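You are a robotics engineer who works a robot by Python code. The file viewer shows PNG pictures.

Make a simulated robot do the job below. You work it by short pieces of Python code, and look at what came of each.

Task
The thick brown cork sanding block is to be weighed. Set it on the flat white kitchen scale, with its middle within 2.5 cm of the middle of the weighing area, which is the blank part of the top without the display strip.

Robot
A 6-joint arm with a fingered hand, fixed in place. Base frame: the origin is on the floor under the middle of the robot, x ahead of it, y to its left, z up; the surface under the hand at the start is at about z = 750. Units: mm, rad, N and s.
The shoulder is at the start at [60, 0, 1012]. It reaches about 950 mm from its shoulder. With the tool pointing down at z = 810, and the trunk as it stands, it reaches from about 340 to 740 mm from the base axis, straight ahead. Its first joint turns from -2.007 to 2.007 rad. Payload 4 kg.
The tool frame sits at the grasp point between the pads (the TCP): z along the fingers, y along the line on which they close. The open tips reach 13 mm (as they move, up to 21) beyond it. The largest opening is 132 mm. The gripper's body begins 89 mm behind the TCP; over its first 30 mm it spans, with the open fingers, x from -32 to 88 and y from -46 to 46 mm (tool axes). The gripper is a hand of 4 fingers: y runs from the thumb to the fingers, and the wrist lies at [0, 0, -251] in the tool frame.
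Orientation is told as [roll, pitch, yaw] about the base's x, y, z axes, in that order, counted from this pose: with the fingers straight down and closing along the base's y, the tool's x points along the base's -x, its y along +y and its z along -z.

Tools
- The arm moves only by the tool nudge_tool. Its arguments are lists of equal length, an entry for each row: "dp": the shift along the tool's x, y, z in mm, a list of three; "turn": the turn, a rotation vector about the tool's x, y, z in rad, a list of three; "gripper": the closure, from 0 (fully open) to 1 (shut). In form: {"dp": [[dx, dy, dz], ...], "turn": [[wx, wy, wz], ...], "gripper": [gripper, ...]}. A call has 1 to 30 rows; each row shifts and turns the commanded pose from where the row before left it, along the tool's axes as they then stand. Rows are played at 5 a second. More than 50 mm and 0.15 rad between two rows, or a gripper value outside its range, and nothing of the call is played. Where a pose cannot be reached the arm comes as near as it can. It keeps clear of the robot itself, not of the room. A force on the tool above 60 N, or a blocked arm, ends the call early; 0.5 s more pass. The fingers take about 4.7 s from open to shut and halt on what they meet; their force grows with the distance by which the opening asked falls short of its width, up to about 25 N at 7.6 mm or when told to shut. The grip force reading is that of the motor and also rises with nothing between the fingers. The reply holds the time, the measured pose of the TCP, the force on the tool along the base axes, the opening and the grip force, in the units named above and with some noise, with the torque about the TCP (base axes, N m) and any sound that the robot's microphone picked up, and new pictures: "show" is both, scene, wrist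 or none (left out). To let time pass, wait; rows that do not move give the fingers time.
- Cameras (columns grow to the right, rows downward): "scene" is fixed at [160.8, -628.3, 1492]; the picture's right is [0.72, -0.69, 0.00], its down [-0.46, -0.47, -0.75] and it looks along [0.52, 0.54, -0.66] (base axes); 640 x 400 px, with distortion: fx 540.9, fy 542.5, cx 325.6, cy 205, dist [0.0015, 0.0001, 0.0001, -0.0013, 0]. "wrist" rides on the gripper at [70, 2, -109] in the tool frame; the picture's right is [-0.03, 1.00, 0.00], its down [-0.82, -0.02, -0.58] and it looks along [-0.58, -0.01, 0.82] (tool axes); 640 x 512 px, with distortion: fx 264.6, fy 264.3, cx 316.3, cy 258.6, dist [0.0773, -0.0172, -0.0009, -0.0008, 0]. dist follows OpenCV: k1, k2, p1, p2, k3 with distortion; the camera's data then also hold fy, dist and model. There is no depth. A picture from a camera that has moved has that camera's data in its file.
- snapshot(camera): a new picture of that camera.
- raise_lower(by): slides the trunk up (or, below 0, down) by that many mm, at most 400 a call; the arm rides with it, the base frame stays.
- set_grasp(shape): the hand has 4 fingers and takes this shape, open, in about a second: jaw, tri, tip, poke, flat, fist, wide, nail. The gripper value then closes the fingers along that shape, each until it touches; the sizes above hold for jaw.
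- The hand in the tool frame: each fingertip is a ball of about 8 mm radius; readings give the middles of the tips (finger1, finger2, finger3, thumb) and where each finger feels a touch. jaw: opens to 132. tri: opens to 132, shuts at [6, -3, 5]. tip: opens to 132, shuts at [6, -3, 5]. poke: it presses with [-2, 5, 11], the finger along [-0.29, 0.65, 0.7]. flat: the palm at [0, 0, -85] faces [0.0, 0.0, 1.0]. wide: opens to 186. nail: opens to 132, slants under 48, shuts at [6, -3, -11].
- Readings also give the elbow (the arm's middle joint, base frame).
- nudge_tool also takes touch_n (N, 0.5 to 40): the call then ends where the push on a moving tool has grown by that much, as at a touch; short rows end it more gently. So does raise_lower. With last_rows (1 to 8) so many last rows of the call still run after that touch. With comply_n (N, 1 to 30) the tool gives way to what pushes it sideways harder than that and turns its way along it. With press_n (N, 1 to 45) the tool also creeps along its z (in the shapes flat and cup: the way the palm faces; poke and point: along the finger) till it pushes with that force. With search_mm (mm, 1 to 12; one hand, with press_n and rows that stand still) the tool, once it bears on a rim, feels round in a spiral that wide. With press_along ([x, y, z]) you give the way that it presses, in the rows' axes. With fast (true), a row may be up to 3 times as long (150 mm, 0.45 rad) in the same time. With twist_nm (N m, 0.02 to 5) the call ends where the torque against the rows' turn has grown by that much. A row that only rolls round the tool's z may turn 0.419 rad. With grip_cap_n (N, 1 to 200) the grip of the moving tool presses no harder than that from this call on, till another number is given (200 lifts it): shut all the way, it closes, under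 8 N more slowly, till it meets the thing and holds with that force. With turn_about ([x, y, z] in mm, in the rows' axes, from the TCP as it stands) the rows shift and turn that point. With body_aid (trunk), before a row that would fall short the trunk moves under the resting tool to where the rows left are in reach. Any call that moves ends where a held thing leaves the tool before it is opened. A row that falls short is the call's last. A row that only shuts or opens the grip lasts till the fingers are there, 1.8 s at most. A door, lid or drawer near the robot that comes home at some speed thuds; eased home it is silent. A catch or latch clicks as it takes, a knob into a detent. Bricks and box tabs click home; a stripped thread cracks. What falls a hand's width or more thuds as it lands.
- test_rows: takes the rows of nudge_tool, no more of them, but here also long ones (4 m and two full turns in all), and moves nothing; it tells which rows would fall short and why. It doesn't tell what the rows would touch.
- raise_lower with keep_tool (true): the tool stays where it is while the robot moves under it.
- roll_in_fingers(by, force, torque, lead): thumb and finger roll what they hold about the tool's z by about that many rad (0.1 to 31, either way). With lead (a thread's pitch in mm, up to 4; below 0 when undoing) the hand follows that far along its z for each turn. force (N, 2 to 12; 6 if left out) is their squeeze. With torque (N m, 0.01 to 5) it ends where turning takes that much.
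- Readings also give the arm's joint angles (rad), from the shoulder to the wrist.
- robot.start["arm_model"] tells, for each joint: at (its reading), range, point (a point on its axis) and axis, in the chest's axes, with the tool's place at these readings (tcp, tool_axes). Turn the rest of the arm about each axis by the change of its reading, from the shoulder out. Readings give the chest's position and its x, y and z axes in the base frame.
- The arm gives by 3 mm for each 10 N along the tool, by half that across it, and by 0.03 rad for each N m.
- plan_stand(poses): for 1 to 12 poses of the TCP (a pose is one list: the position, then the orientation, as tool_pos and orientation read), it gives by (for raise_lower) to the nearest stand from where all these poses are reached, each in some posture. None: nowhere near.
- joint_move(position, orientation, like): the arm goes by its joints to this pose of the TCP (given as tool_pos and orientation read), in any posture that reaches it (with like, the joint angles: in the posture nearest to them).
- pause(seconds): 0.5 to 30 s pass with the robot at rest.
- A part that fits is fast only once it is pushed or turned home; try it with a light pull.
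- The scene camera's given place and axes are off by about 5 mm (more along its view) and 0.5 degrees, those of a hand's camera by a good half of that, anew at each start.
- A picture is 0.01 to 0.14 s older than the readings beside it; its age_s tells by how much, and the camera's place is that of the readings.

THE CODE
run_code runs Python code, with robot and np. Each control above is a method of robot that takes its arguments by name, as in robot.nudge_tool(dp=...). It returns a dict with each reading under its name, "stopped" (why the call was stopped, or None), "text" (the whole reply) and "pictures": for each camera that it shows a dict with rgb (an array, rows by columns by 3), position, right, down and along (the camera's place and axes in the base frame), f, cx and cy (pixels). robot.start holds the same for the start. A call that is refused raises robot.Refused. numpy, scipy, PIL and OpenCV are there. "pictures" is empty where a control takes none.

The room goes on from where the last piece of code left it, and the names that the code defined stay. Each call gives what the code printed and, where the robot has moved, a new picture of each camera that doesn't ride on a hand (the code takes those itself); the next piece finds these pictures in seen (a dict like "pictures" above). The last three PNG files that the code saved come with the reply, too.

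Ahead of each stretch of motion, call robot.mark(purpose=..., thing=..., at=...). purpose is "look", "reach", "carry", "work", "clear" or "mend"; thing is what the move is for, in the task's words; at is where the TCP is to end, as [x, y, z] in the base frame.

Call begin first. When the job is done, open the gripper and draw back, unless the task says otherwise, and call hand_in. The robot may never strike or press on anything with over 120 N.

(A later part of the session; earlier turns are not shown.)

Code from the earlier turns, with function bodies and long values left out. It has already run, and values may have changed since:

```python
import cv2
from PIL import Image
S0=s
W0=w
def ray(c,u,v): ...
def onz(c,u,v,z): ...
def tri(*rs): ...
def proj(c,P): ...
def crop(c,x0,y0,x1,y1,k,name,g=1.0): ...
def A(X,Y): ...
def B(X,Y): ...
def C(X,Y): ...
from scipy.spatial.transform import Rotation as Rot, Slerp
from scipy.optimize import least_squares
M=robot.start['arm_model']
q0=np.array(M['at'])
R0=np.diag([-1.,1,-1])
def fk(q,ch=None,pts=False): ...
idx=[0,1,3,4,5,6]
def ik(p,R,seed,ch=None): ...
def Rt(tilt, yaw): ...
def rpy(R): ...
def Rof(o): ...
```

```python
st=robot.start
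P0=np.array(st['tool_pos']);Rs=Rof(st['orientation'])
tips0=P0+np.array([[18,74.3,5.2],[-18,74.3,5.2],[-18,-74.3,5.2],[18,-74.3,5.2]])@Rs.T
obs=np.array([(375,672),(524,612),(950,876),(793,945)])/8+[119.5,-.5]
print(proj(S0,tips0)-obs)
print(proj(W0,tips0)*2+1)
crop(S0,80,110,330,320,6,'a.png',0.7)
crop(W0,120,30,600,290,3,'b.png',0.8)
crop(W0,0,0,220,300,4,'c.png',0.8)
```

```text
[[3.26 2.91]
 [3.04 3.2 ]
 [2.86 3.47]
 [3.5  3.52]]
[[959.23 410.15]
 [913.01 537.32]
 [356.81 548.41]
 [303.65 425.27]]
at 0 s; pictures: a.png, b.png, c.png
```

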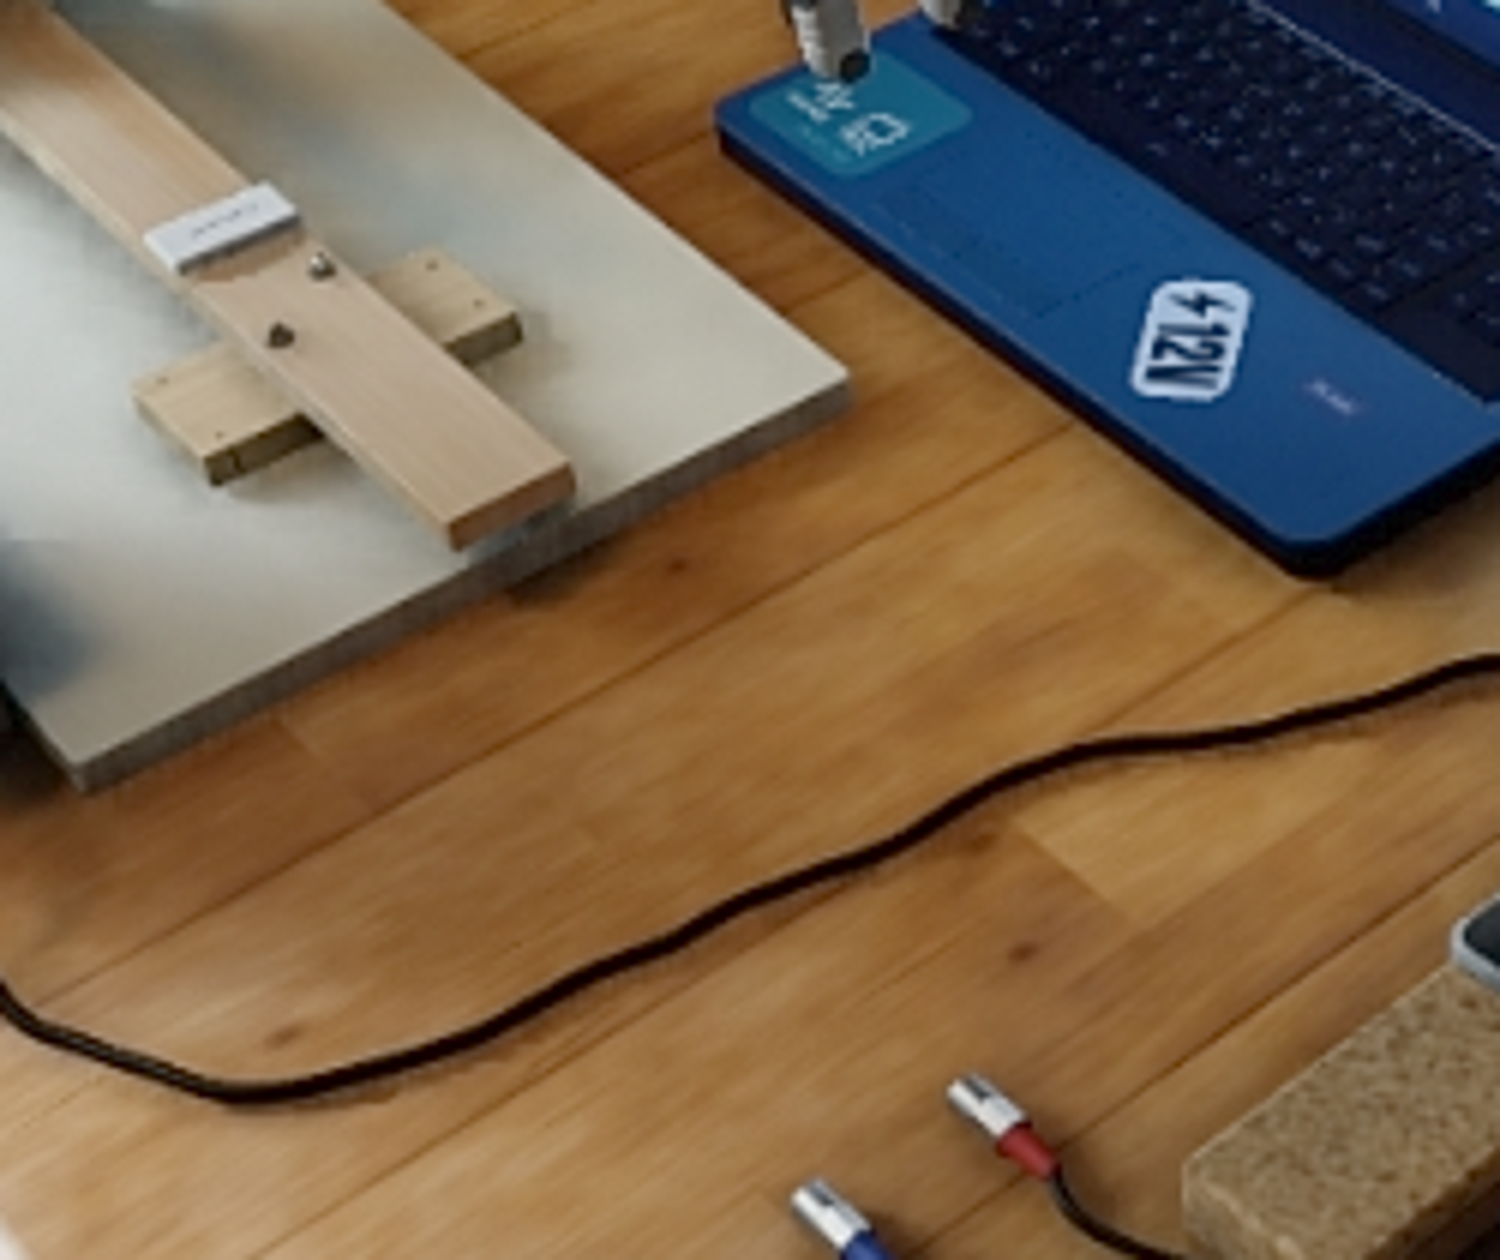

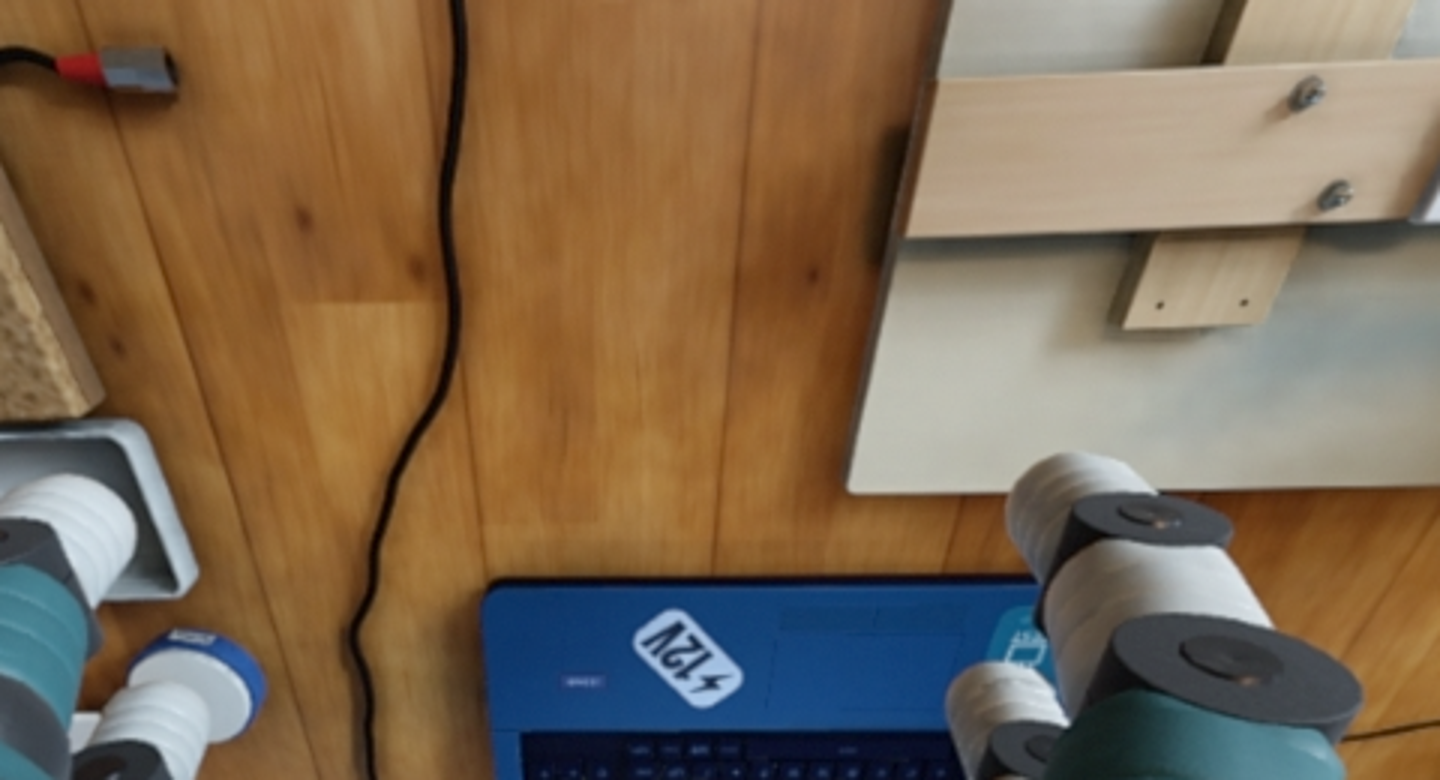

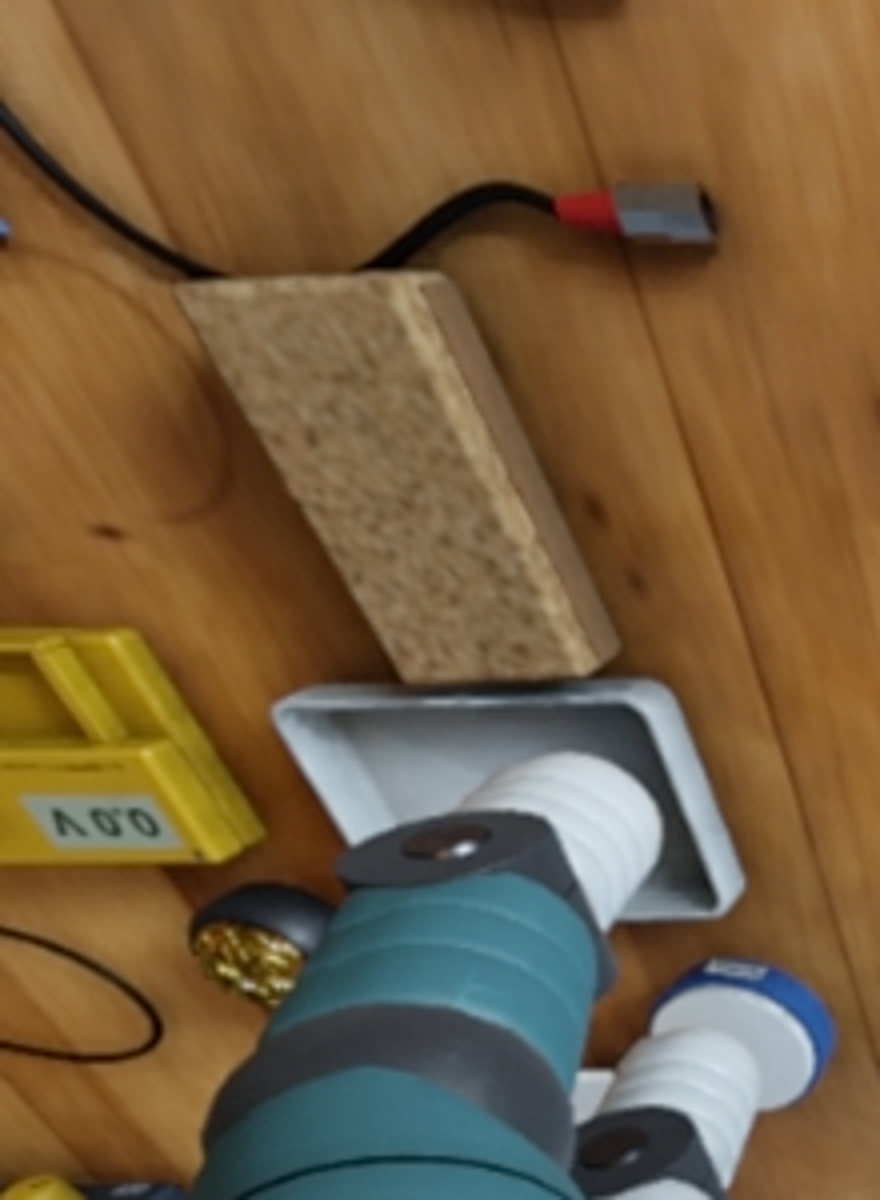

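```python
def a6(X,Y):return (80+X/6-.5,110+Y/6-.5)
def b3(X,Y):return (120+X/3-.5,30+Y/3-.5)
def c4(X,Y):return (X/4-.5,Y/4-.5)
cams={'S':S0,'W0':W0}
def adj(c,e):
    R=np.array([c['right'],c['down'],c['along']]).T
    R2=R@Rot.from_rotvec(e[3:]).as_matrix()
    d=dict(c);d['position']=np.array(c['position'])+R@e[:3];d['right'],d['down'],d['along']=R2.T
    return d
L={ # name:(plane,obs)
'k1':('t',{'S':a6(678,566),'W0':b3(812,274)}),
'k2':('t',{'S':a6(1021,951),'W0':b3(303,217)}),
'k3':('t',{'S':a6(980,842),'W0':b3(417,266)}),
'k4':('t',{'S':A(1048,1143),'W0':c4(108,532)}),
'bc':(None,{'S':a6(849,373),'W0':b3(850,492)}),
'n1':(None,{'S':a6(477,303),'W0':b3(1160,305)}),
'n2':(None,{'S':a6(432,266),'W0':b3(1244,302)}),
'pl':(None,{'S':a6(570,464),'W0':b3(908,238)}),
'pl2':(None,{'S':a6(448,524),'W0':b3(938,80)}),
'12':(None,{'S':a6(1191,341),'W0':b3(688,659)}),
'st':(None,{'S':a6(1331,398),'W0':b3(583,682)}),
'bnl':('b',{'S':A(125,742),'W0':B(412,172)}),
'bnr':('b',{'S':A(375,940),'W0':B(82,188)}),
'bfr':('b',{'S':A(825,575),'W0':B(430,785)}),
'bfl':('b',{'S':A(570,405),'W0':B(682,775)}),
}
known=[('S',p,o,.7) for p,o in zip(tips0,obs)]+[('W0',p,np.array(o)/2-.5,2.) for p,o in zip(tips0,[(955,404),(905,533),(344,545),(284,418)])]
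def BA():
    names=list(L)
    X0=np.array([tri(*[ray(cams[k],*v) for k,v in L[n][1].items()])[0] for n in names])
    def un(x):return {k:adj(c,x[:6] if k[0]=='S' else x[6:12]) for k,c in cams.items()}
    def f(x):
        cs=un(x);X=x[15:].reshape(-1,3);pl=dict(zip('tbs',x[12:15]))
        r=[x[:3]/[4,4,7],x[3:6]/.007,x[6:9]/2.5,x[9:12]/.004,(x[12:15]-[750,780,770])/[10,50,50]]
        for n,p in zip(names,X):
            if L[n][0]:r.append([(p[2]-pl[L[n][0]])/.5])
            for k,v in L[n][1].items():r.append((proj(cs[k],p)[0]-v)/(1. if L[n][0]=='b' else .6))
        for k,p,o,s_ in known:r.append((proj(cs[k],p)[0]-o)/s_)
        return np.concatenate(r)
    r=least_squares(f,np.r_[np.zeros(12),750,780,770,X0.ravel()],x_scale='jac')
    x=r.x;sd=np.sqrt(np.diag(np.linalg.inv(r.jac.T@r.jac)))
    print('cost',r.cost,'max',np.abs(r.fun).max(),'S',x[:3],np.degrees(x[3:6]),'W',x[6:9],np.degrees(x[9:12]),'planes',x[12:15],sd[12:15])
    for n,p,s_ in zip(names,x[15:].reshape(-1,3),sd[15:].reshape(-1,3)):print(n,p,s_)
    return x,un(x)
xb,cs=BA()
for z in (765,770,775):
  print(z,[onz(cs['S'],*C(*p),z)[:2] for p in [(75,575),(735,45),(1470,455),(830,1055),(422,615),(685,782)]])
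print('wall',onz(cs['S'],*C(810,0),xb[12]))
print('bot nr',onz(cs['S'],*A(378,1045),xb[12]))
```

```text
cost 7.599353069465591 max 1.215713079441059 S [ 1.57  1.7  -2.23] [-0.34  0.14  0.44] W [1.96 0.67 2.16] [-0.23  0.17 -0.06] planes [754.09 783.66 770.  ] [ 2.68  2.48 50.  ]
k1 [549.41 166.11 754.09] [1.3  1.59 2.72]
k2 [523.3  -56.72 754.08] [1.27 1.23 2.69]
k3 [542.11 -11.16 754.04] [1.29 1.16 2.69]
k4 [ 559.34 -318.97  754.16] [1.72 2.5  2.7 ]
bc [646.1  196.54 768.26] [2.22 2.26 4.01]
n1 [562.25 302.59 787.68] [1.74 3.72 4.63]
n2 [563.41 337.01 785.72] [1.87 4.48 5.05]
pl [532.14 191.9  794.55] [1.24 1.91 3.45]
pl2 [484.77 190.48 797.15] [1.05 1.79 3.27]
12 [742.9  118.64 773.14] [2.74 1.71 3.6 ]
st [756.36  57.09 774.44] [2.66 1.45 3.34]
bnl [ 490.34 -173.24  783.7 ] [1.42 1.8  2.5 ]
bnr [ 492.96 -232.51  783.84] [1.52 2.09 2.5 ]
bfr [ 600.3  -227.36  783.49] [1.82 2.14 2.51]
bfl [ 597.07 -170.6   783.59] [1.75 1.88 2.51]
765 [array([ 780.7 , -213.65]), array([1004.56, -210.88]), array([1000.04, -383.48]), array([ 782.26, -380.97]), array([ 819.06, -266.48]), array([ 818.46, -326.06])]
770 [array([ 776.43, -216.53]), array([ 998.75, -213.77]), array([ 994.26, -385.19]), array([ 777.98, -382.7 ]), array([ 814.53, -268.99]), array([ 813.93, -328.16])]
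775 [array([ 772.16, -219.4 ]), array([ 992.95, -216.66]), array([ 988.49, -386.89]), array([ 773.71, -384.42]), array([ 809.99, -271.49]), array([ 809.4 , -330.26])]
wall [1041.9  -207.2   754.09]
bot nr [ 495.24 -229.69  754.09]
at 0 s; pictures: none, as the robot has not moved
```

```python
cmd={'p':P0.copy(),'R':Rs.copy(),'g':0.}
def rows(poses,c=None):
    c=c or cmd;p,R=c['p'],c['R'];dp=[];tu=[];g=[]
    for p2,R2,g2 in poses:
        dp.append((R.T@(np.array(p2)-p)).tolist());tu.append(Rot.from_matrix(R.T@R2).as_rotvec().tolist());g.append(float(g2));p,R=np.array(p2,float),R2
    return dict(dp=dp,turn=tu,gripper=g)
def ease(n,r=3):
    v=np.minimum(1,np.minimum(np.arange(1,n+1),np.arange(n,0,-1))/r);return np.cumsum(v)/v.sum()
def chk(poses,q,ch=None):
    for p,R,g in poses:
        q,e=ik(np.array(p),R,q,ch);print(np.array(p),R[:,2],q,round(e,1))
    return q
TILT=60
Rg=Rt(TILT,2);pre=np.array([510,-202,862.])
rv=Rot.from_matrix(Rg@Rs.T).as_rotvec();print(rv,np.linalg.norm(rv))
if (Rot.from_rotvec(rv/2).as_matrix()@Rs)[1,2]<0: rv=rv*(1-2*np.pi/np.linalg.norm(rv))
mid=np.array([550,-120,1000.])
path1=[((1-t)**2*P0+2*t*(1-t)*mid+t*t*pre,Rot.from_rotvec(rv*t).as_matrix()@Rs,0.28*t) for t in ease(26)]
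q=chk(path1,q0)
later=[([535,-201,783],Rg,.28),([535,-201,850],Rg,.6)]+[(np.array([535,-201,860])*(1-t)+t*np.array([896,-298,840]),Rt(TILT,2-8*t),.6) for t in np.linspace(.1,1,10)]+[([896,-298,798],Rt(TILT,-6),.6)]
print();chk(later,q)
print(robot.test_rows(**rows(path1))['text'])
print(robot.test_rows(**rows(path1[1::2]+later))['text'])
```

```text
[ 1.56  0.03 -2.69] 3.1104970564412096
[ 554.66   57.84 1050.73] [ 0.    0.02 -1.  ] [-0.11  0.44  0.    1.41  0.02  1.29 -1.43] 0.0
[ 554.34   47.83 1047.7 ] [ 0.    0.06 -1.  ] [-0.06  0.43  0.    1.44  0.07  1.27 -1.41] 0.0
[ 553.76   33.12 1042.9 ] [ 0.01  0.13 -0.99] [-0.    0.42  0.    1.47  0.14  1.24 -1.39] 0.0
[ 553.05   18.75 1037.81] [ 0.03  0.19 -0.98] [ 0.06  0.42  0.    1.51  0.21  1.21 -1.36] 0.0
[ 552.22    4.74 1032.42] [ 0.05  0.25 -0.97] [ 0.12  0.41  0.    1.54  0.28  1.17 -1.35] 0.0
[ 551.27   -8.93 1026.73] [ 0.08  0.3  -0.95] [ 0.18  0.41  0.    1.59  0.35  1.14 -1.33] 0.0
[ 550.2   -22.24 1020.74] [ 0.12  0.35 -0.93] [ 0.24  0.41  0.    1.63  0.43  1.11 -1.32] 0.0
[ 549.01  -35.21 1014.45] [ 0.16  0.4  -0.9 ] [ 0.29  0.41  0.    1.67  0.5   1.08 -1.31] 0.0
[ 547.69  -47.82 1007.87] [ 0.21  0.43 -0.88] [ 0.35  0.41  0.    1.72  0.59  1.04 -1.31] 0.0
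[ 546.25  -60.09 1000.98] [ 0.25  0.46 -0.85] [ 0.4   0.41  0.    1.77  0.67  1.01 -1.31] 0.0
[544.69 -72.   993.8 ] [ 0.31  0.49 -0.82] [ 0.45  0.41  0.    1.81  0.76  0.98 -1.31] 0.0
[543.01 -83.56 986.33] [ 0.36  0.5  -0.79] [ 0.49  0.42  0.    1.86  0.85  0.95 -1.32] 0.0
[541.2  -94.78 978.55] [ 0.42  0.51 -0.75] [ 0.53  0.43  0.    1.91  0.95  0.93 -1.34] 0.0
[ 539.27 -105.64  970.48] [ 0.47  0.5  -0.72] [ 0.57  0.44  0.    1.97  1.05  0.9  -1.35] 0.0
[ 537.22 -116.15  962.1 ] [ 0.53  0.49 -0.69] [ 0.61  0.45  0.    2.02  1.15  0.89 -1.38] 0.0
[ 535.05 -126.31  953.43] [ 0.58  0.48 -0.66] [ 0.64  0.46  0.    2.07  1.27  0.87 -1.41] 0.0
[ 532.76 -136.12  944.47] [ 0.63  0.45 -0.63] [ 0.67  0.48  0.    2.12  1.39  0.86 -1.44] 0.0
[ 530.34 -145.58  935.2 ] [ 0.68  0.41 -0.6 ] [ 0.7   0.5   0.    2.17  1.51  0.86 -1.47] 0.0
[ 527.8  -154.69  925.64] [ 0.73  0.37 -0.58] [ 0.72  0.52  0.    2.22  1.64  0.86 -1.51] 0.0
[ 525.14 -163.45  915.78] [ 0.76  0.33 -0.56] [ 0.73  0.54  0.    2.26  1.76  0.88 -1.54] 0.0
[ 522.36 -171.86  905.62] [ 0.8   0.27 -0.54] [ 0.74  0.57  0.    2.31  1.89  0.9  -1.57] 0.0
[ 519.45 -179.92  895.16] [ 0.82  0.22 -0.52] [ 0.75  0.6   0.    2.35  2.02  0.93 -1.59] 0.0
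[ 516.42 -187.63  884.4 ] [ 0.85  0.16 -0.51] [ 0.75  0.63  0.    2.39  2.14  0.96 -1.6 ] 0.0
[ 513.27 -194.99  873.35] [ 0.86  0.09 -0.5 ] [ 0.74  0.66  0.    2.42  2.26  1.01 -1.59] 0.0
[ 511.1  -199.7   865.82] [ 0.86  0.05 -0.5 ] [ 0.74  0.68  0.    2.45  2.34  1.04 -1.58] 0.0
[ 510. -202.  862.] [ 0.87  0.03 -0.5 ] [ 0.73  0.69  0.    2.46  2.38  1.05 -1.58] 0.0

[ 535 -201  783] [ 0.87  0.03 -0.5 ] [ 0.68  0.94  0.    2.34  2.47  1.16 -1.67] 0.0
[ 535 -201  850] [ 0.87  0.03 -0.5 ] [ 0.68  0.74  0.    2.39  2.42  1.04 -1.56] 0.0
[ 571.1 -210.7  858. ] [ 0.87  0.02 -0.5 ] [ 0.63  0.73  0.    2.28  2.44  0.95 -1.48] 0.0
[ 607.2 -220.4  856. ] [ 0.87  0.01 -0.5 ] [ 0.59  0.77  0.    2.16  2.45  0.88 -1.41] 0.0
[ 643.3 -230.1  854. ] [ 0.87 -0.01 -0.5 ] [ 0.56  0.8   0.    2.04  2.46  0.8  -1.35] 0.0
[ 679.4 -239.8  852. ] [ 0.87 -0.02 -0.5 ] [ 0.53  0.85  0.    1.9   2.45  0.72 -1.29] 0.0
[ 715.5 -249.5  850. ] [ 0.87 -0.03 -0.5 ] [ 0.5   0.9   0.    1.76  2.43  0.64 -1.22] 0.0
[ 751.6 -259.2  848. ] [ 0.86 -0.04 -0.5 ] [ 0.48  0.96  0.    1.61  2.39  0.56 -1.13] 0.0
[ 787.7 -268.9  846. ] [ 0.86 -0.05 -0.5 ] [ 0.46  1.03  0.    1.43  2.31  0.47 -1.  ] 0.0
[ 823.8 -278.6  844. ] [ 0.86 -0.07 -0.5 ] [ 0.45  1.11  0.    1.24  2.15  0.38 -0.81] 0.0
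[ 859.9 -288.3  842. ] [ 0.86 -0.08 -0.5 ] [ 0.43  1.21  0.    0.99  1.84  0.3  -0.46] 0.0
[ 896. -298.  840.] [ 0.86 -0.09 -0.5 ] [0.42 1.36 0.   0.63 1.17 0.29 0.26] 0.0
[ 896 -298  798] [ 0.86 -0.09 -0.5 ] [0.42 1.45 0.   0.57 1.24 0.29 0.18] 0.0
every row is in reach
fingertips at the last pose, as now bent (base frame): [[526.0, -276.0, 875.0], [508.0, -277.0, 844.0], [502.0, -129.0, 844.0], [520.0, -128.0, 875.0]]
every row is in reach
fingertips at the last pose, as now bent (base frame): [[901.0, -373.0, 811.0], [883.0, -371.0, 780.0], [899.0, -224.0, 780.0], [916.0, -226.0, 811.0]]
at 0 s; pictures: scene
```

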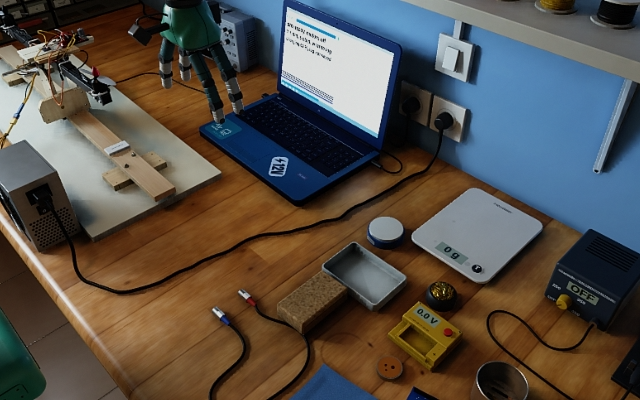

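```python
def go(poses,**kw):
    r=robot.nudge_tool(**rows(poses),**kw)
    if r['stopped'] is None: cmd.update(p=np.array(poses[-1][0],float),R=poses[-1][1],g=poses[-1][2])
    else: cmd.update(p=np.array(r['tool_pos']),R=Rof(r['orientation']))
    print(r['text']);return r
robot.mark(purpose='reach',thing='cork sanding block',at=pre.tolist())
r1=go(path1)
W1=robot.snapshot(camera='wrist')['pictures']['wrist'];S1=robot.snapshot(camera='scene')['pictures']['scene']
crop(W1,0,0,640,512,2,'w.png',.85);crop(S1,150,150,450,400,5,'s.png',.75)
```

```text
time: 5.6
tool_pos: [511.3, -202.9, 861.7]
orientation: [-0.008, 1.047, -3.114]
contact_force: [0.9, 0.2, -0.5]
ft_torque: [-0.01, 0.01, -0.01]
width: 90.7
finger_force: 0.1
shape: jaw
fingertips: [[17.7, 54.0, 5.1], [-17.8, 55.2, 5.4], [-18.6, -54.6, 4.8], [17.8, -56.4, 5.1]]
joint angles: [0.735, 0.691, 0.0, 2.452, 2.372, 1.049, -1.569]
elbow: [265.7, -186.1, 1288.7]
joints allow a turn about the tool's z of: [4.538, -1.396]
trunk travel left (down, up): [-719.0, 271.0]
chest position: [-0.5, 0.0, 1012.2]
chest axes: [[1.0, 0.0, -0.0001], [0.0, 1.0, 0.0002], [0.0001, -0.0002, 1.0]]
at 6 s; pictures: scene, w.png, s.png
```

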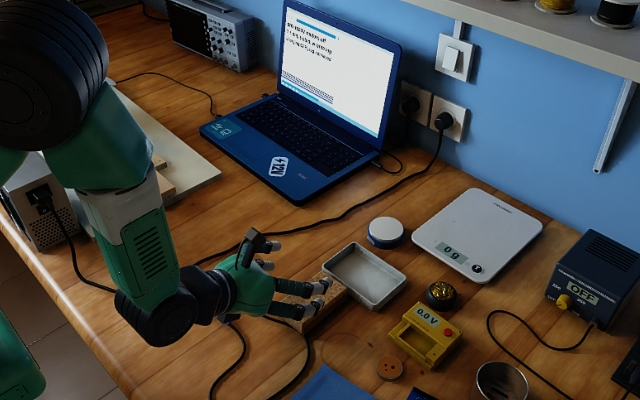

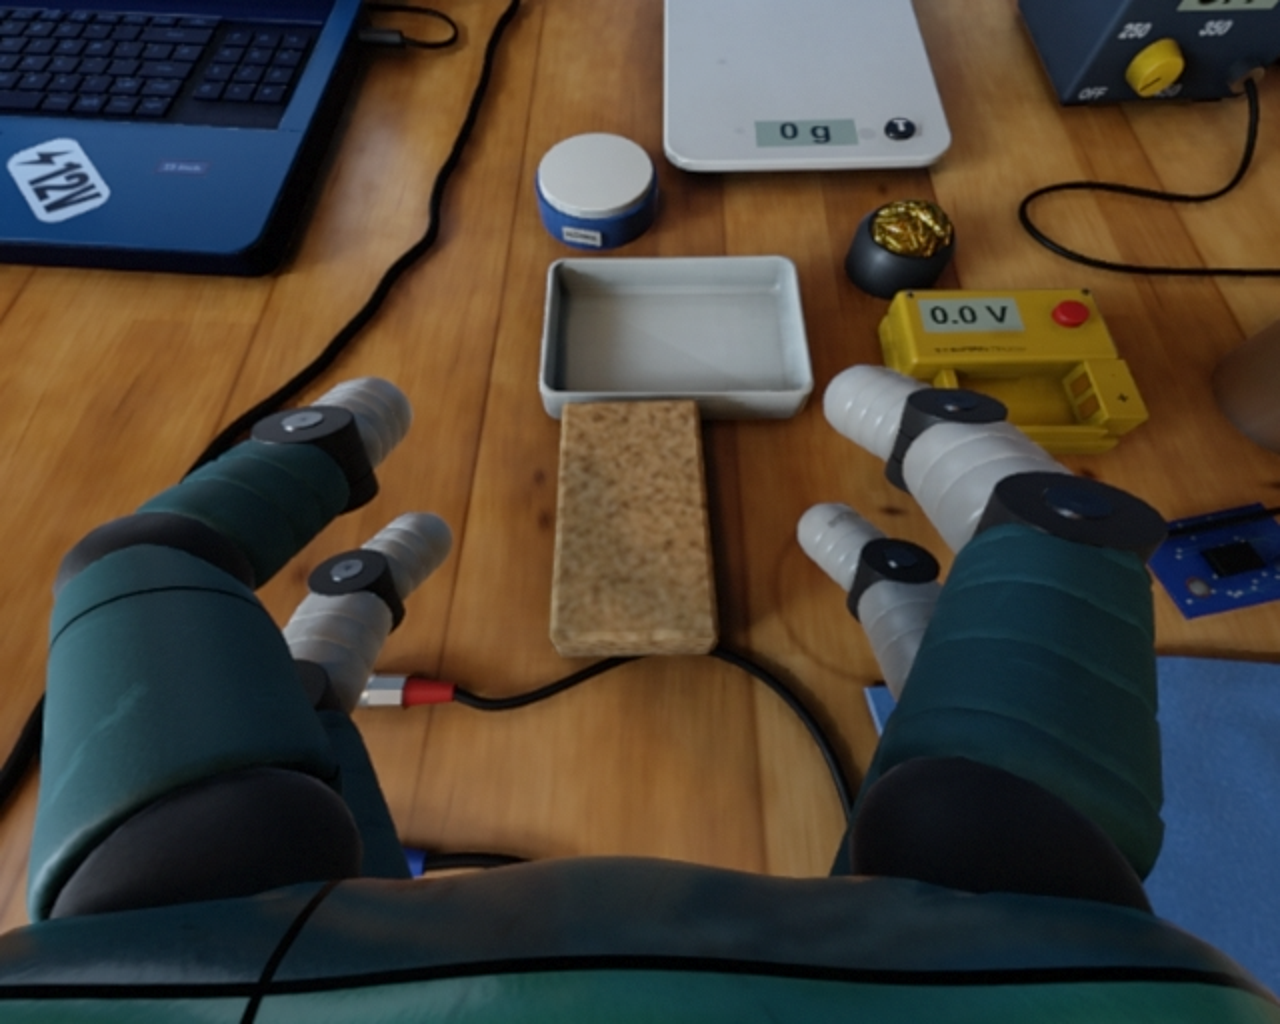

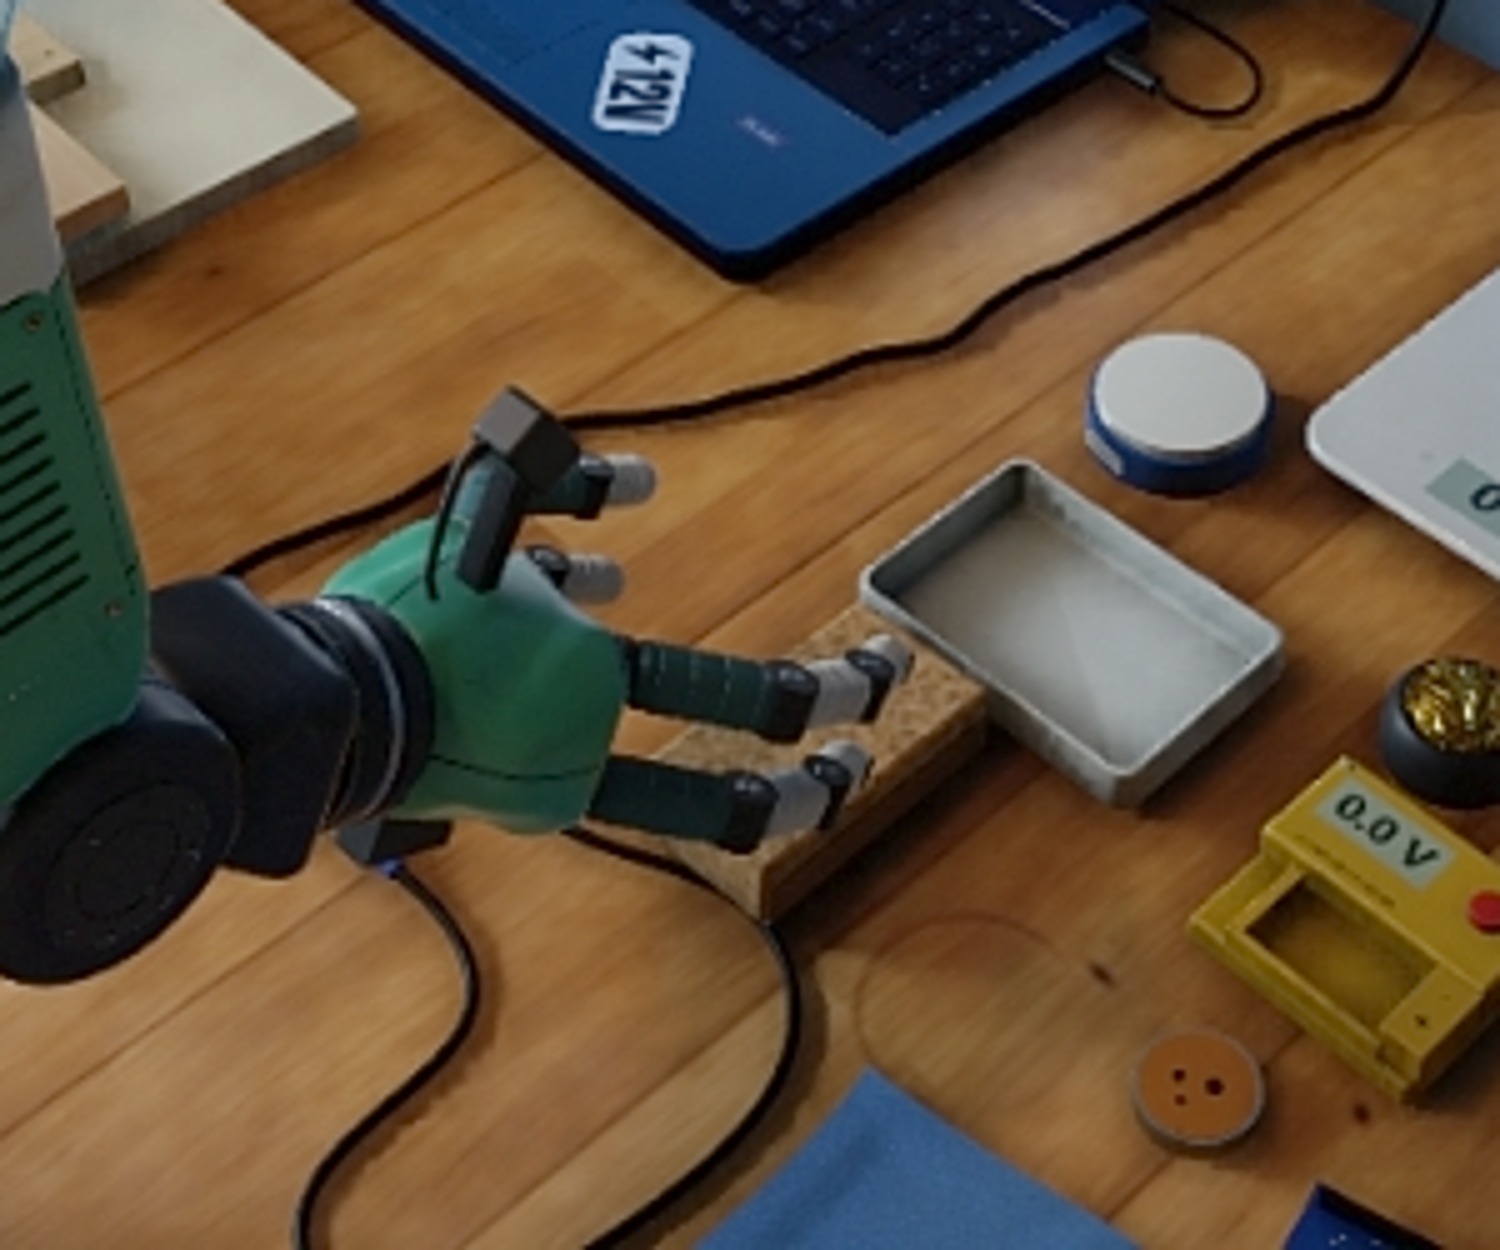

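```python
crop(W1,250,180,470,350,7,'a.png',.8);crop(W1,310,0,560,180,6,'b.png',.8)
tips1=np.array(r1['tool_pos'])+np.array(r1['fingertips'])@Rof(r1['orientation']).T
print((proj(cs['S'],tips1)+.5-150)*5)
w1=adj(W1,xb[6:12])
print(proj(w1,tips1)*2+1)
for n,p in zip(L,xb[15:].reshape(-1,3)):print(n,proj(w1,p)*2+1)
print({k:v for k,v in W1.items() if k!='rgb'})
```

```text
[[889.3  673.24]
 [851.93 775.31]
 [604.58 588.49]
 [637.39 487.28]]
[[864.67 404.34]
 [836.96 530.01]
 [423.79 541.77]
 [374.27 414.14]]
k1 [[-208.67  515.15]]
k2 [[296.31 576.28]]
k3 [[202.42 535.03]]
k4 [[895.26 506.88]]
bc [[-183.78  321.46]]
n1 [[-501.32  453.32]]
n2 [[-499.89  455.91]]
pl [[-428.79  510.54]]
pl2 [[-488.68  629.13]]
12 [[ 57.78 182.62]]
st [[179.32 167.64]]
bnl [[549.53 640.95]]
bnr [[715.4  636.15]]
bfr [[693.25 392.72]]
bfl [[564.55 398.04]]
{'position': array([ 451.7, -206.4,  976.9]), 'right': array([ 0.02, -1.  , -0.02]), 'down': array([-0.91, -0.01, -0.42]), 'along': array([ 0.42,  0.03, -0.91]), 'f': 264.6, 'cx': 316.3, 'cy': 258.6, 'fy': 264.3, 'dist': array([ 0.08, -0.02, -0.  , -0.  ,  0.  ]), 'model': 'radial', 'age_s': 0.135}
at 6 s; pictures: a.png, b.png
```

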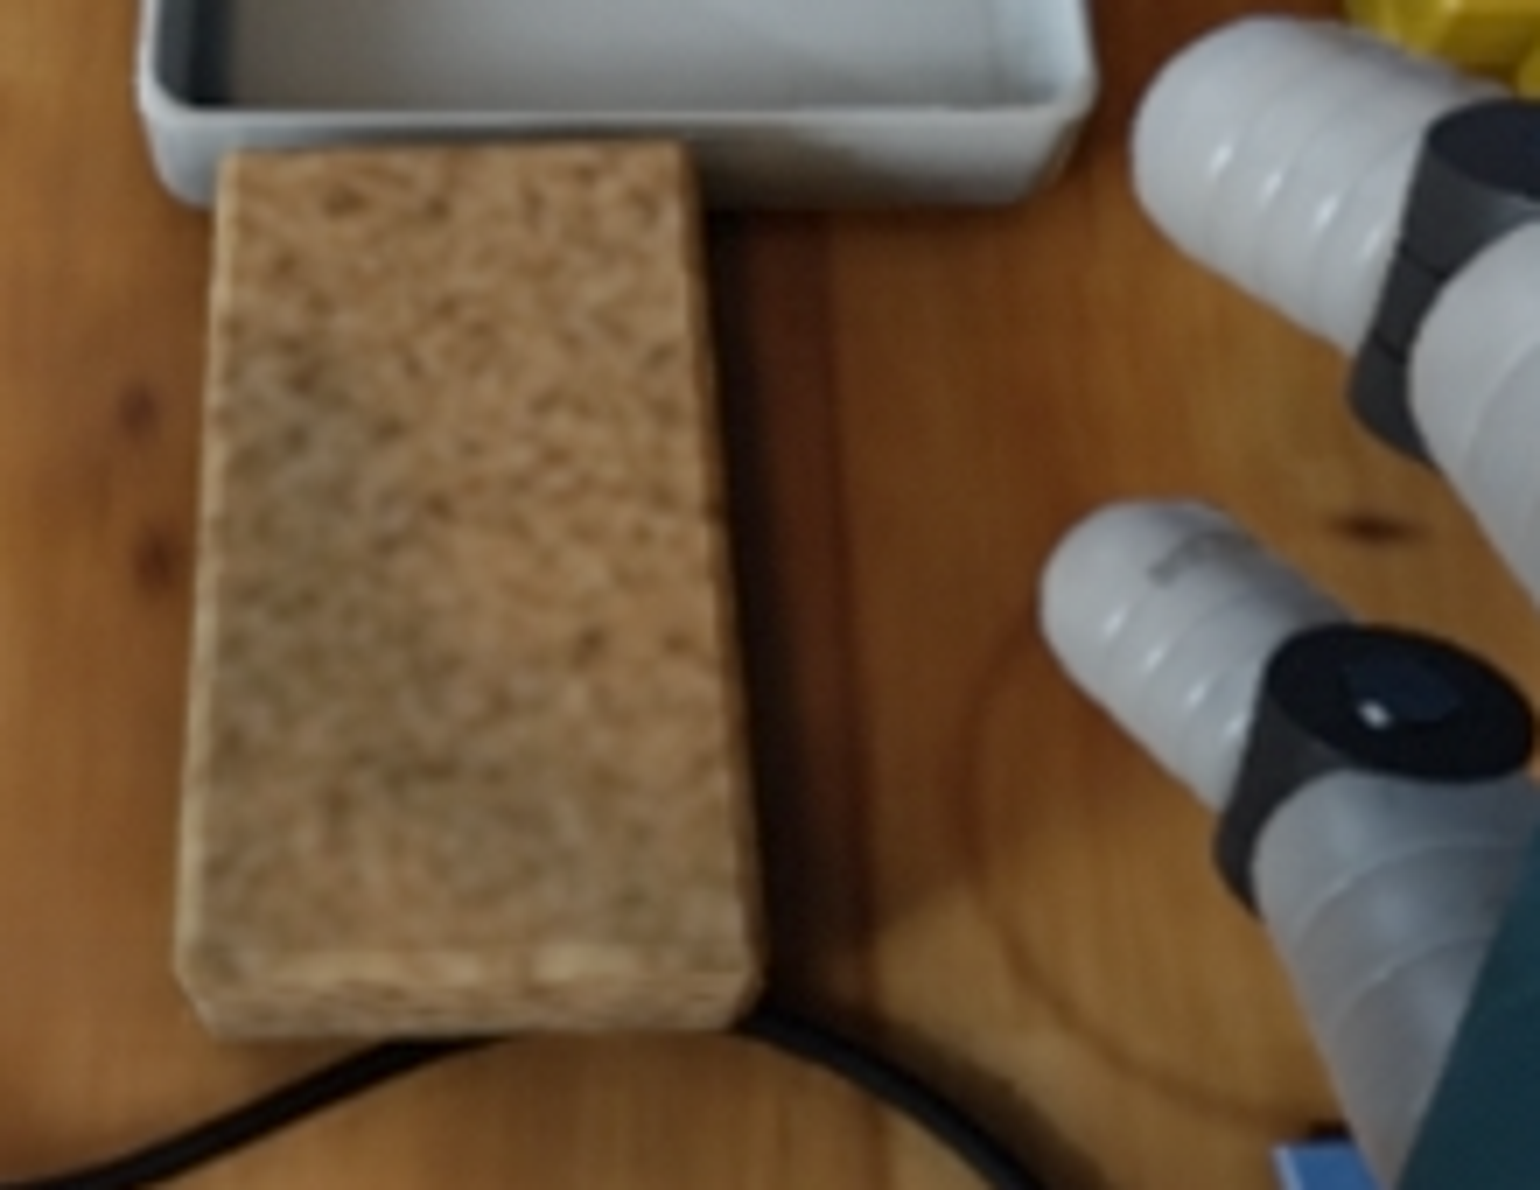

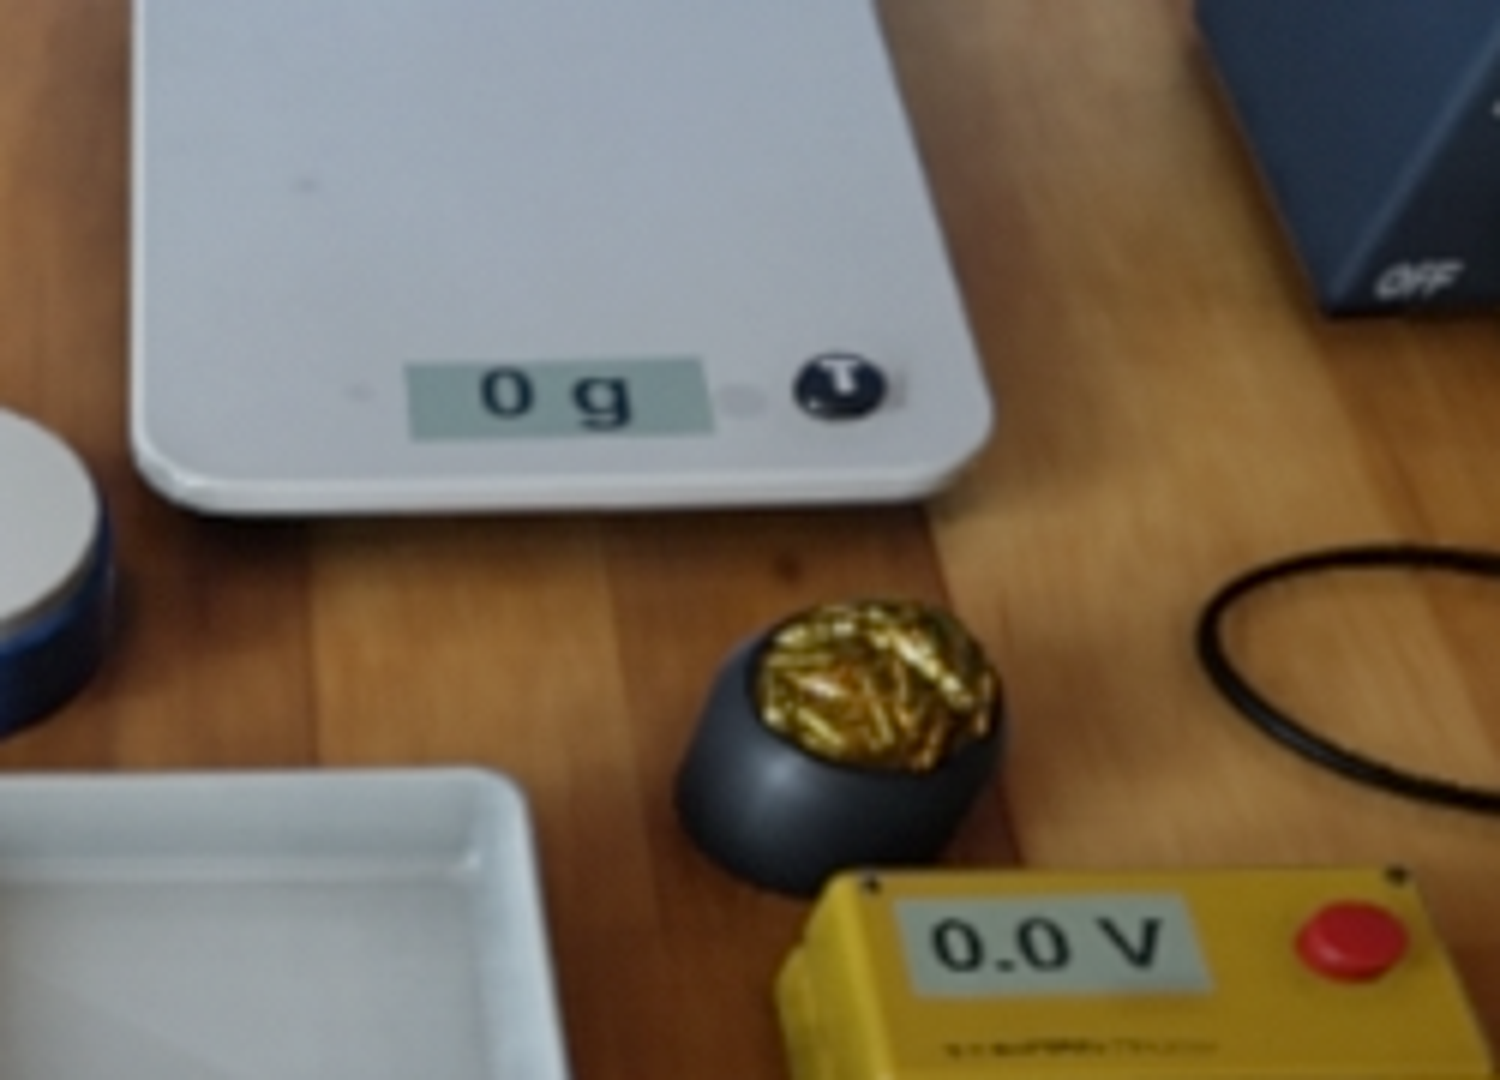

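```python
def a7(X,Y):return (250+X/7-.5,180+Y/7-.5)
def b6(X,Y):return (310+X/6-.5,Y/6-.5)
def w2(X,Y):return (X/2-.5,Y/2-.5)
cams['W1']=W1
L['k4'][1]['W1']=a7(1375,527)
L['12'][1]['W1']=w2(58,180);L['st'][1]['W1']=w2(182,168)
L['bnl'][1]['W1']=a7(182,966);L['bnr'][1]['W1']=a7(758,966);L['bfr'][1]['W1']=a7(688,142);L['bfl'][1]['W1']=a7(222,152)
L['k5']=('t',{'W0':B(710,525),'W1':a7(155,563)})
L['k6']=('t',{'W0':B(773,632),'W1':a7(137,408)})
L['k7']=('t',{'S':C(643,1015),'W1':b6(788,567)})
for n,a,b in [('d1',(422,613),(404,366)),('d2',(687,782),(704,357)),('d3',(348,680),(411,441)),('d4',(615,850),(716,433)),('sp',(538,412),(305,184)),('sp2',(675,838),(744,401))]:
    L[n]=('s',{'S':C(*a),'W1':b6(*b)})
L['T']=(None,{'S':C(769,886),'W1':b6(840,386)})
known+= [('S',p,np.array(o)/5+149.5,1.) for p,o in zip(tips1,[(886,660),(845,765),(602,578),(632,478)])]
known+= [('W1',p,np.array(w2(*o)),2.) for p,o in zip(tips1,[(861,400),(828,532),(423,542),(375,412)])]
xb,cs=BA()
zs=xb[14]
# scale edges from scene
def line(pts):
    P=np.array([onz(cs['S'],*C(*p),zs)[:2] for p in pts]);print(P.round(1).tolist());return P
e=[line([(160,495),(400,313),(670,103)]),line([(830,98),(1100,247),(1385,402)]),line([(1405,510),(1150,752),(900,985)]),line([(160,615),(450,808),(740,1000)])]
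print([onz(cs['W1'],*b6(*p),zs) for p in [(134,20),(134,400),(877,10),(985,380),(300,485),(850,476)]])
print('wool',tri(ray(cs['S'],441,290),ray(cs['W1'],*b6(878,670))),'tin',tri(ray(cs['S'],385.5,228),ray(cs['W1'],*w2(596,172))))
```

```text
cost 25.02382036616027 max 1.5231584994311063 S [ 3.84  4.31 -8.85] [-0.3   0.08  0.53] W [2.01 0.84 1.64] [-0.21  0.35 -0.11] planes [750.15 779.98 766.74] [1.13 1.18 1.23]
k1 [549.73 168.41 750.18] [0.91 1.01 1.22]
k2 [523.64 -56.8  750.18] [0.7  0.73 1.2 ]
k3 [542.56 -10.77 750.15] [0.76 0.76 1.2 ]
k4 [ 559.95 -321.02  750.05] [0.77 0.76 1.2 ]
bc [647.28 199.14 764.97] [1.76 1.78 3.14]
n1 [562.2  305.69 785.37] [1.39 2.9  3.75]
n2 [563.26 340.34 783.58] [1.51 3.5  4.12]
pl [532.04 193.94 792.05] [0.92 1.45 2.66]
pl2 [484.24 192.33 794.87] [0.72 1.33 2.44]
12 [745.1  119.7  771.75] [1.43 1.22 1.34]
st [759.2   58.04 771.53] [1.47 1.05 1.33]
bnl [ 491.58 -174.35  780.19] [0.63 0.64 1.22]
bnr [ 493.45 -234.2   780.19] [0.67 0.7  1.23]
bfr [ 600.5  -229.42  779.61] [1.02 0.78 1.23]
bfl [ 597.49 -170.73  779.91] [0.99 0.72 1.22]
k5 [ 552.47 -160.7   750.26] [0.66 0.5  1.17]
k6 [ 575.47 -156.05  750.28] [0.72 0.51 1.17]
k7 [ 777.87 -350.57  749.92] [1.63 1.   1.18]
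d1 [ 816.19 -271.67  766.75] [1.87 0.85 1.29]
d2 [ 815.7  -331.86  766.82] [1.86 0.97 1.28]
d3 [ 792.75 -271.84  766.72] [1.78 0.83 1.29]
d4 [ 792.64 -331.58  766.67] [1.77 0.95 1.27]
sp [ 878.25 -253.93  766.77] [2.12 0.91 1.3 ]
sp2 [ 802.16 -338.08  766.71] [1.81 0.97 1.27]
T [ 804.3  -356.73  767.36] [2.03 1.05 1.49]
[[806.9, -216.0], [882.6, -217.0], [976.2, -217.1]]
[[1001.5, -239.8], [1000.0, -305.1], [999.2, -369.3]]
[[974.3, -387.5], [882.8, -386.8], [801.8, -385.7]]
[[781.2, -236.5], [779.9, -304.6], [778.9, -367.9]]
[array([ 942.89, -216.59,  766.74]), array([ 806.76, -216.46,  766.74]), array([ 936.95, -386.07,  766.74]), array([ 805.21, -385.  ,  766.74]), array([ 780.23, -249.26,  766.74]), array([ 778.25, -354.83,  766.74])]
wool (array([ 712.89, -345.17,  775.44]), [0.5367115354421303, 0.5367115354420985]) tin (array([ 763.19, -176.73,  772.37]), [0.1399868147253799, 0.13998681472538818])
at 6 s; pictures: none, as the robot has not moved
```

```python
TILT=63
Rg=Rt(TILT,2.2);G=np.array([537,-202.2,785.5])
def seg(p1,R1,g1,n,mid=None,c=None,r=2):
    c=c or cmd;p0=c['p'];sl=Slerp([0,1],Rot.from_matrix([c['R'],R1]));p1=np.array(p1,float)
    m=(p0+p1)/2 if mid is None else np.array(mid,float)
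    return [((1-t)**2*p0+2*t*(1-t)*m+t*t*p1,sl(min(t,1)).as_matrix(),c['g']+(g1-c['g'])*t) for t in ease(n,r)]
path2=seg(G,Rg,.38,8,mid=[535,-202.2,825])
later=[(G+[0,0,50],Rg,.6)]+[((G+[0,0,60])*(1-t)+t*np.array([902,-300.5,830]),Rt(TILT,2.2-10*t),.6) for t in np.linspace(.1,1,10)]+[([902,-300.5,799],Rt(TILT,-7.8),.6)]
chk(later,np.array(r1['joint angles']))
t=robot.test_rows(**rows(path2+later))['text'];print(t)
if t.startswith('every row is in reach'):
    robot.mark(purpose='reach',thing='cork sanding block',at=G.tolist())
    r2=go(path2)
    W2=robot.snapshot(camera='wrist')['pictures']['wrist'];S2=robot.snapshot(camera='scene')['pictures']['scene']
    crop(W2,0,0,640,512,2,'w.png',.85);crop(S2,200,220,420,400,6,'s.png',.75)
```

```text
[ 537.  -202.2  835.5] [ 0.89  0.03 -0.45] [ 0.69  0.82  0.    2.38  2.43  1.14 -1.61] 0.0
[ 573.5  -212.03  843.95] [ 0.89  0.02 -0.45] [ 0.64  0.8   0.    2.28  2.46  1.05 -1.53] 0.0
[ 610.   -221.86  842.4 ] [ 0.89  0.   -0.45] [ 0.6   0.83  0.    2.16  2.49  0.98 -1.47] 0.0
[ 646.5  -231.69  840.85] [ 0.89 -0.01 -0.45] [ 0.56  0.86  0.    2.04  2.51  0.9  -1.41] 0.0
[ 683.   -241.52  839.3 ] [ 0.89 -0.03 -0.45] [ 0.53  0.9   0.    1.9   2.51  0.81 -1.35] 0.0
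[ 719.5  -251.35  837.75] [ 0.89 -0.04 -0.45] [ 0.5   0.95  0.    1.76  2.51  0.73 -1.29] 0.0
[ 756.   -261.18  836.2 ] [ 0.89 -0.06 -0.45] [ 0.48  1.    0.    1.61  2.49  0.64 -1.22] 0.0
[ 792.5  -271.01  834.65] [ 0.89 -0.07 -0.45] [ 0.46  1.07  0.    1.44  2.45  0.54 -1.13] 0.0
[ 829.   -280.84  833.1 ] [ 0.89 -0.09 -0.45] [ 0.44  1.14  0.    1.24  2.35  0.43 -0.99] 0.0
[ 865.5  -290.67  831.55] [ 0.88 -0.11 -0.45] [ 0.43  1.24  0.    0.99  2.13  0.32 -0.73] 0.0
[ 902.  -300.5  830. ] [ 0.88 -0.12 -0.45] [0.41 1.4  0.   0.63 1.45 0.25 0.  ] 0.0
[ 902.  -300.5  799. ] [ 0.88 -0.12 -0.45] [ 0.41  1.47  0.    0.57  1.49  0.24 -0.05] 0.0
every row is in reach
fingertips at the last pose, as now bent (base frame): [[907.0, -356.0, 813.0], [891.0, -354.0, 781.0], [905.0, -245.0, 781.0], [922.0, -246.0, 813.0]]
time: 7.6
tool_pos: [536.9, -201.9, 783.9]
orientation: [-0.001, 1.096, -3.106]
contact_force: [0.2, -0.2, 1.0]
ft_torque: [0.01, 0.0, 0.0]
width: 82.3
finger_force: 0.0
shape: jaw
fingertips: [[17.5, 48.4, 5.7], [-19.1, 49.3, 4.4], [-18.1, -48.8, 5.1], [17.8, -49.0, 4.3]]
joint angles: [0.693, 0.969, 0.0, 2.337, 2.457, 1.22, -1.686]
elbow: [322.3, -215.3, 1201.9]
joints allow a turn about the tool's z of: [4.538, -1.222]
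trunk travel left (down, up): [-719.0, 271.0]
chest position: [-0.5, 0.2, 1012.2]
chest axes: [[1.0, 0.0, -0.0001], [0.0, 1.0, 0.0001], [0.0001, -0.0001, 1.0]]
at 8 s; pictures: scene, w.png, s.png
```

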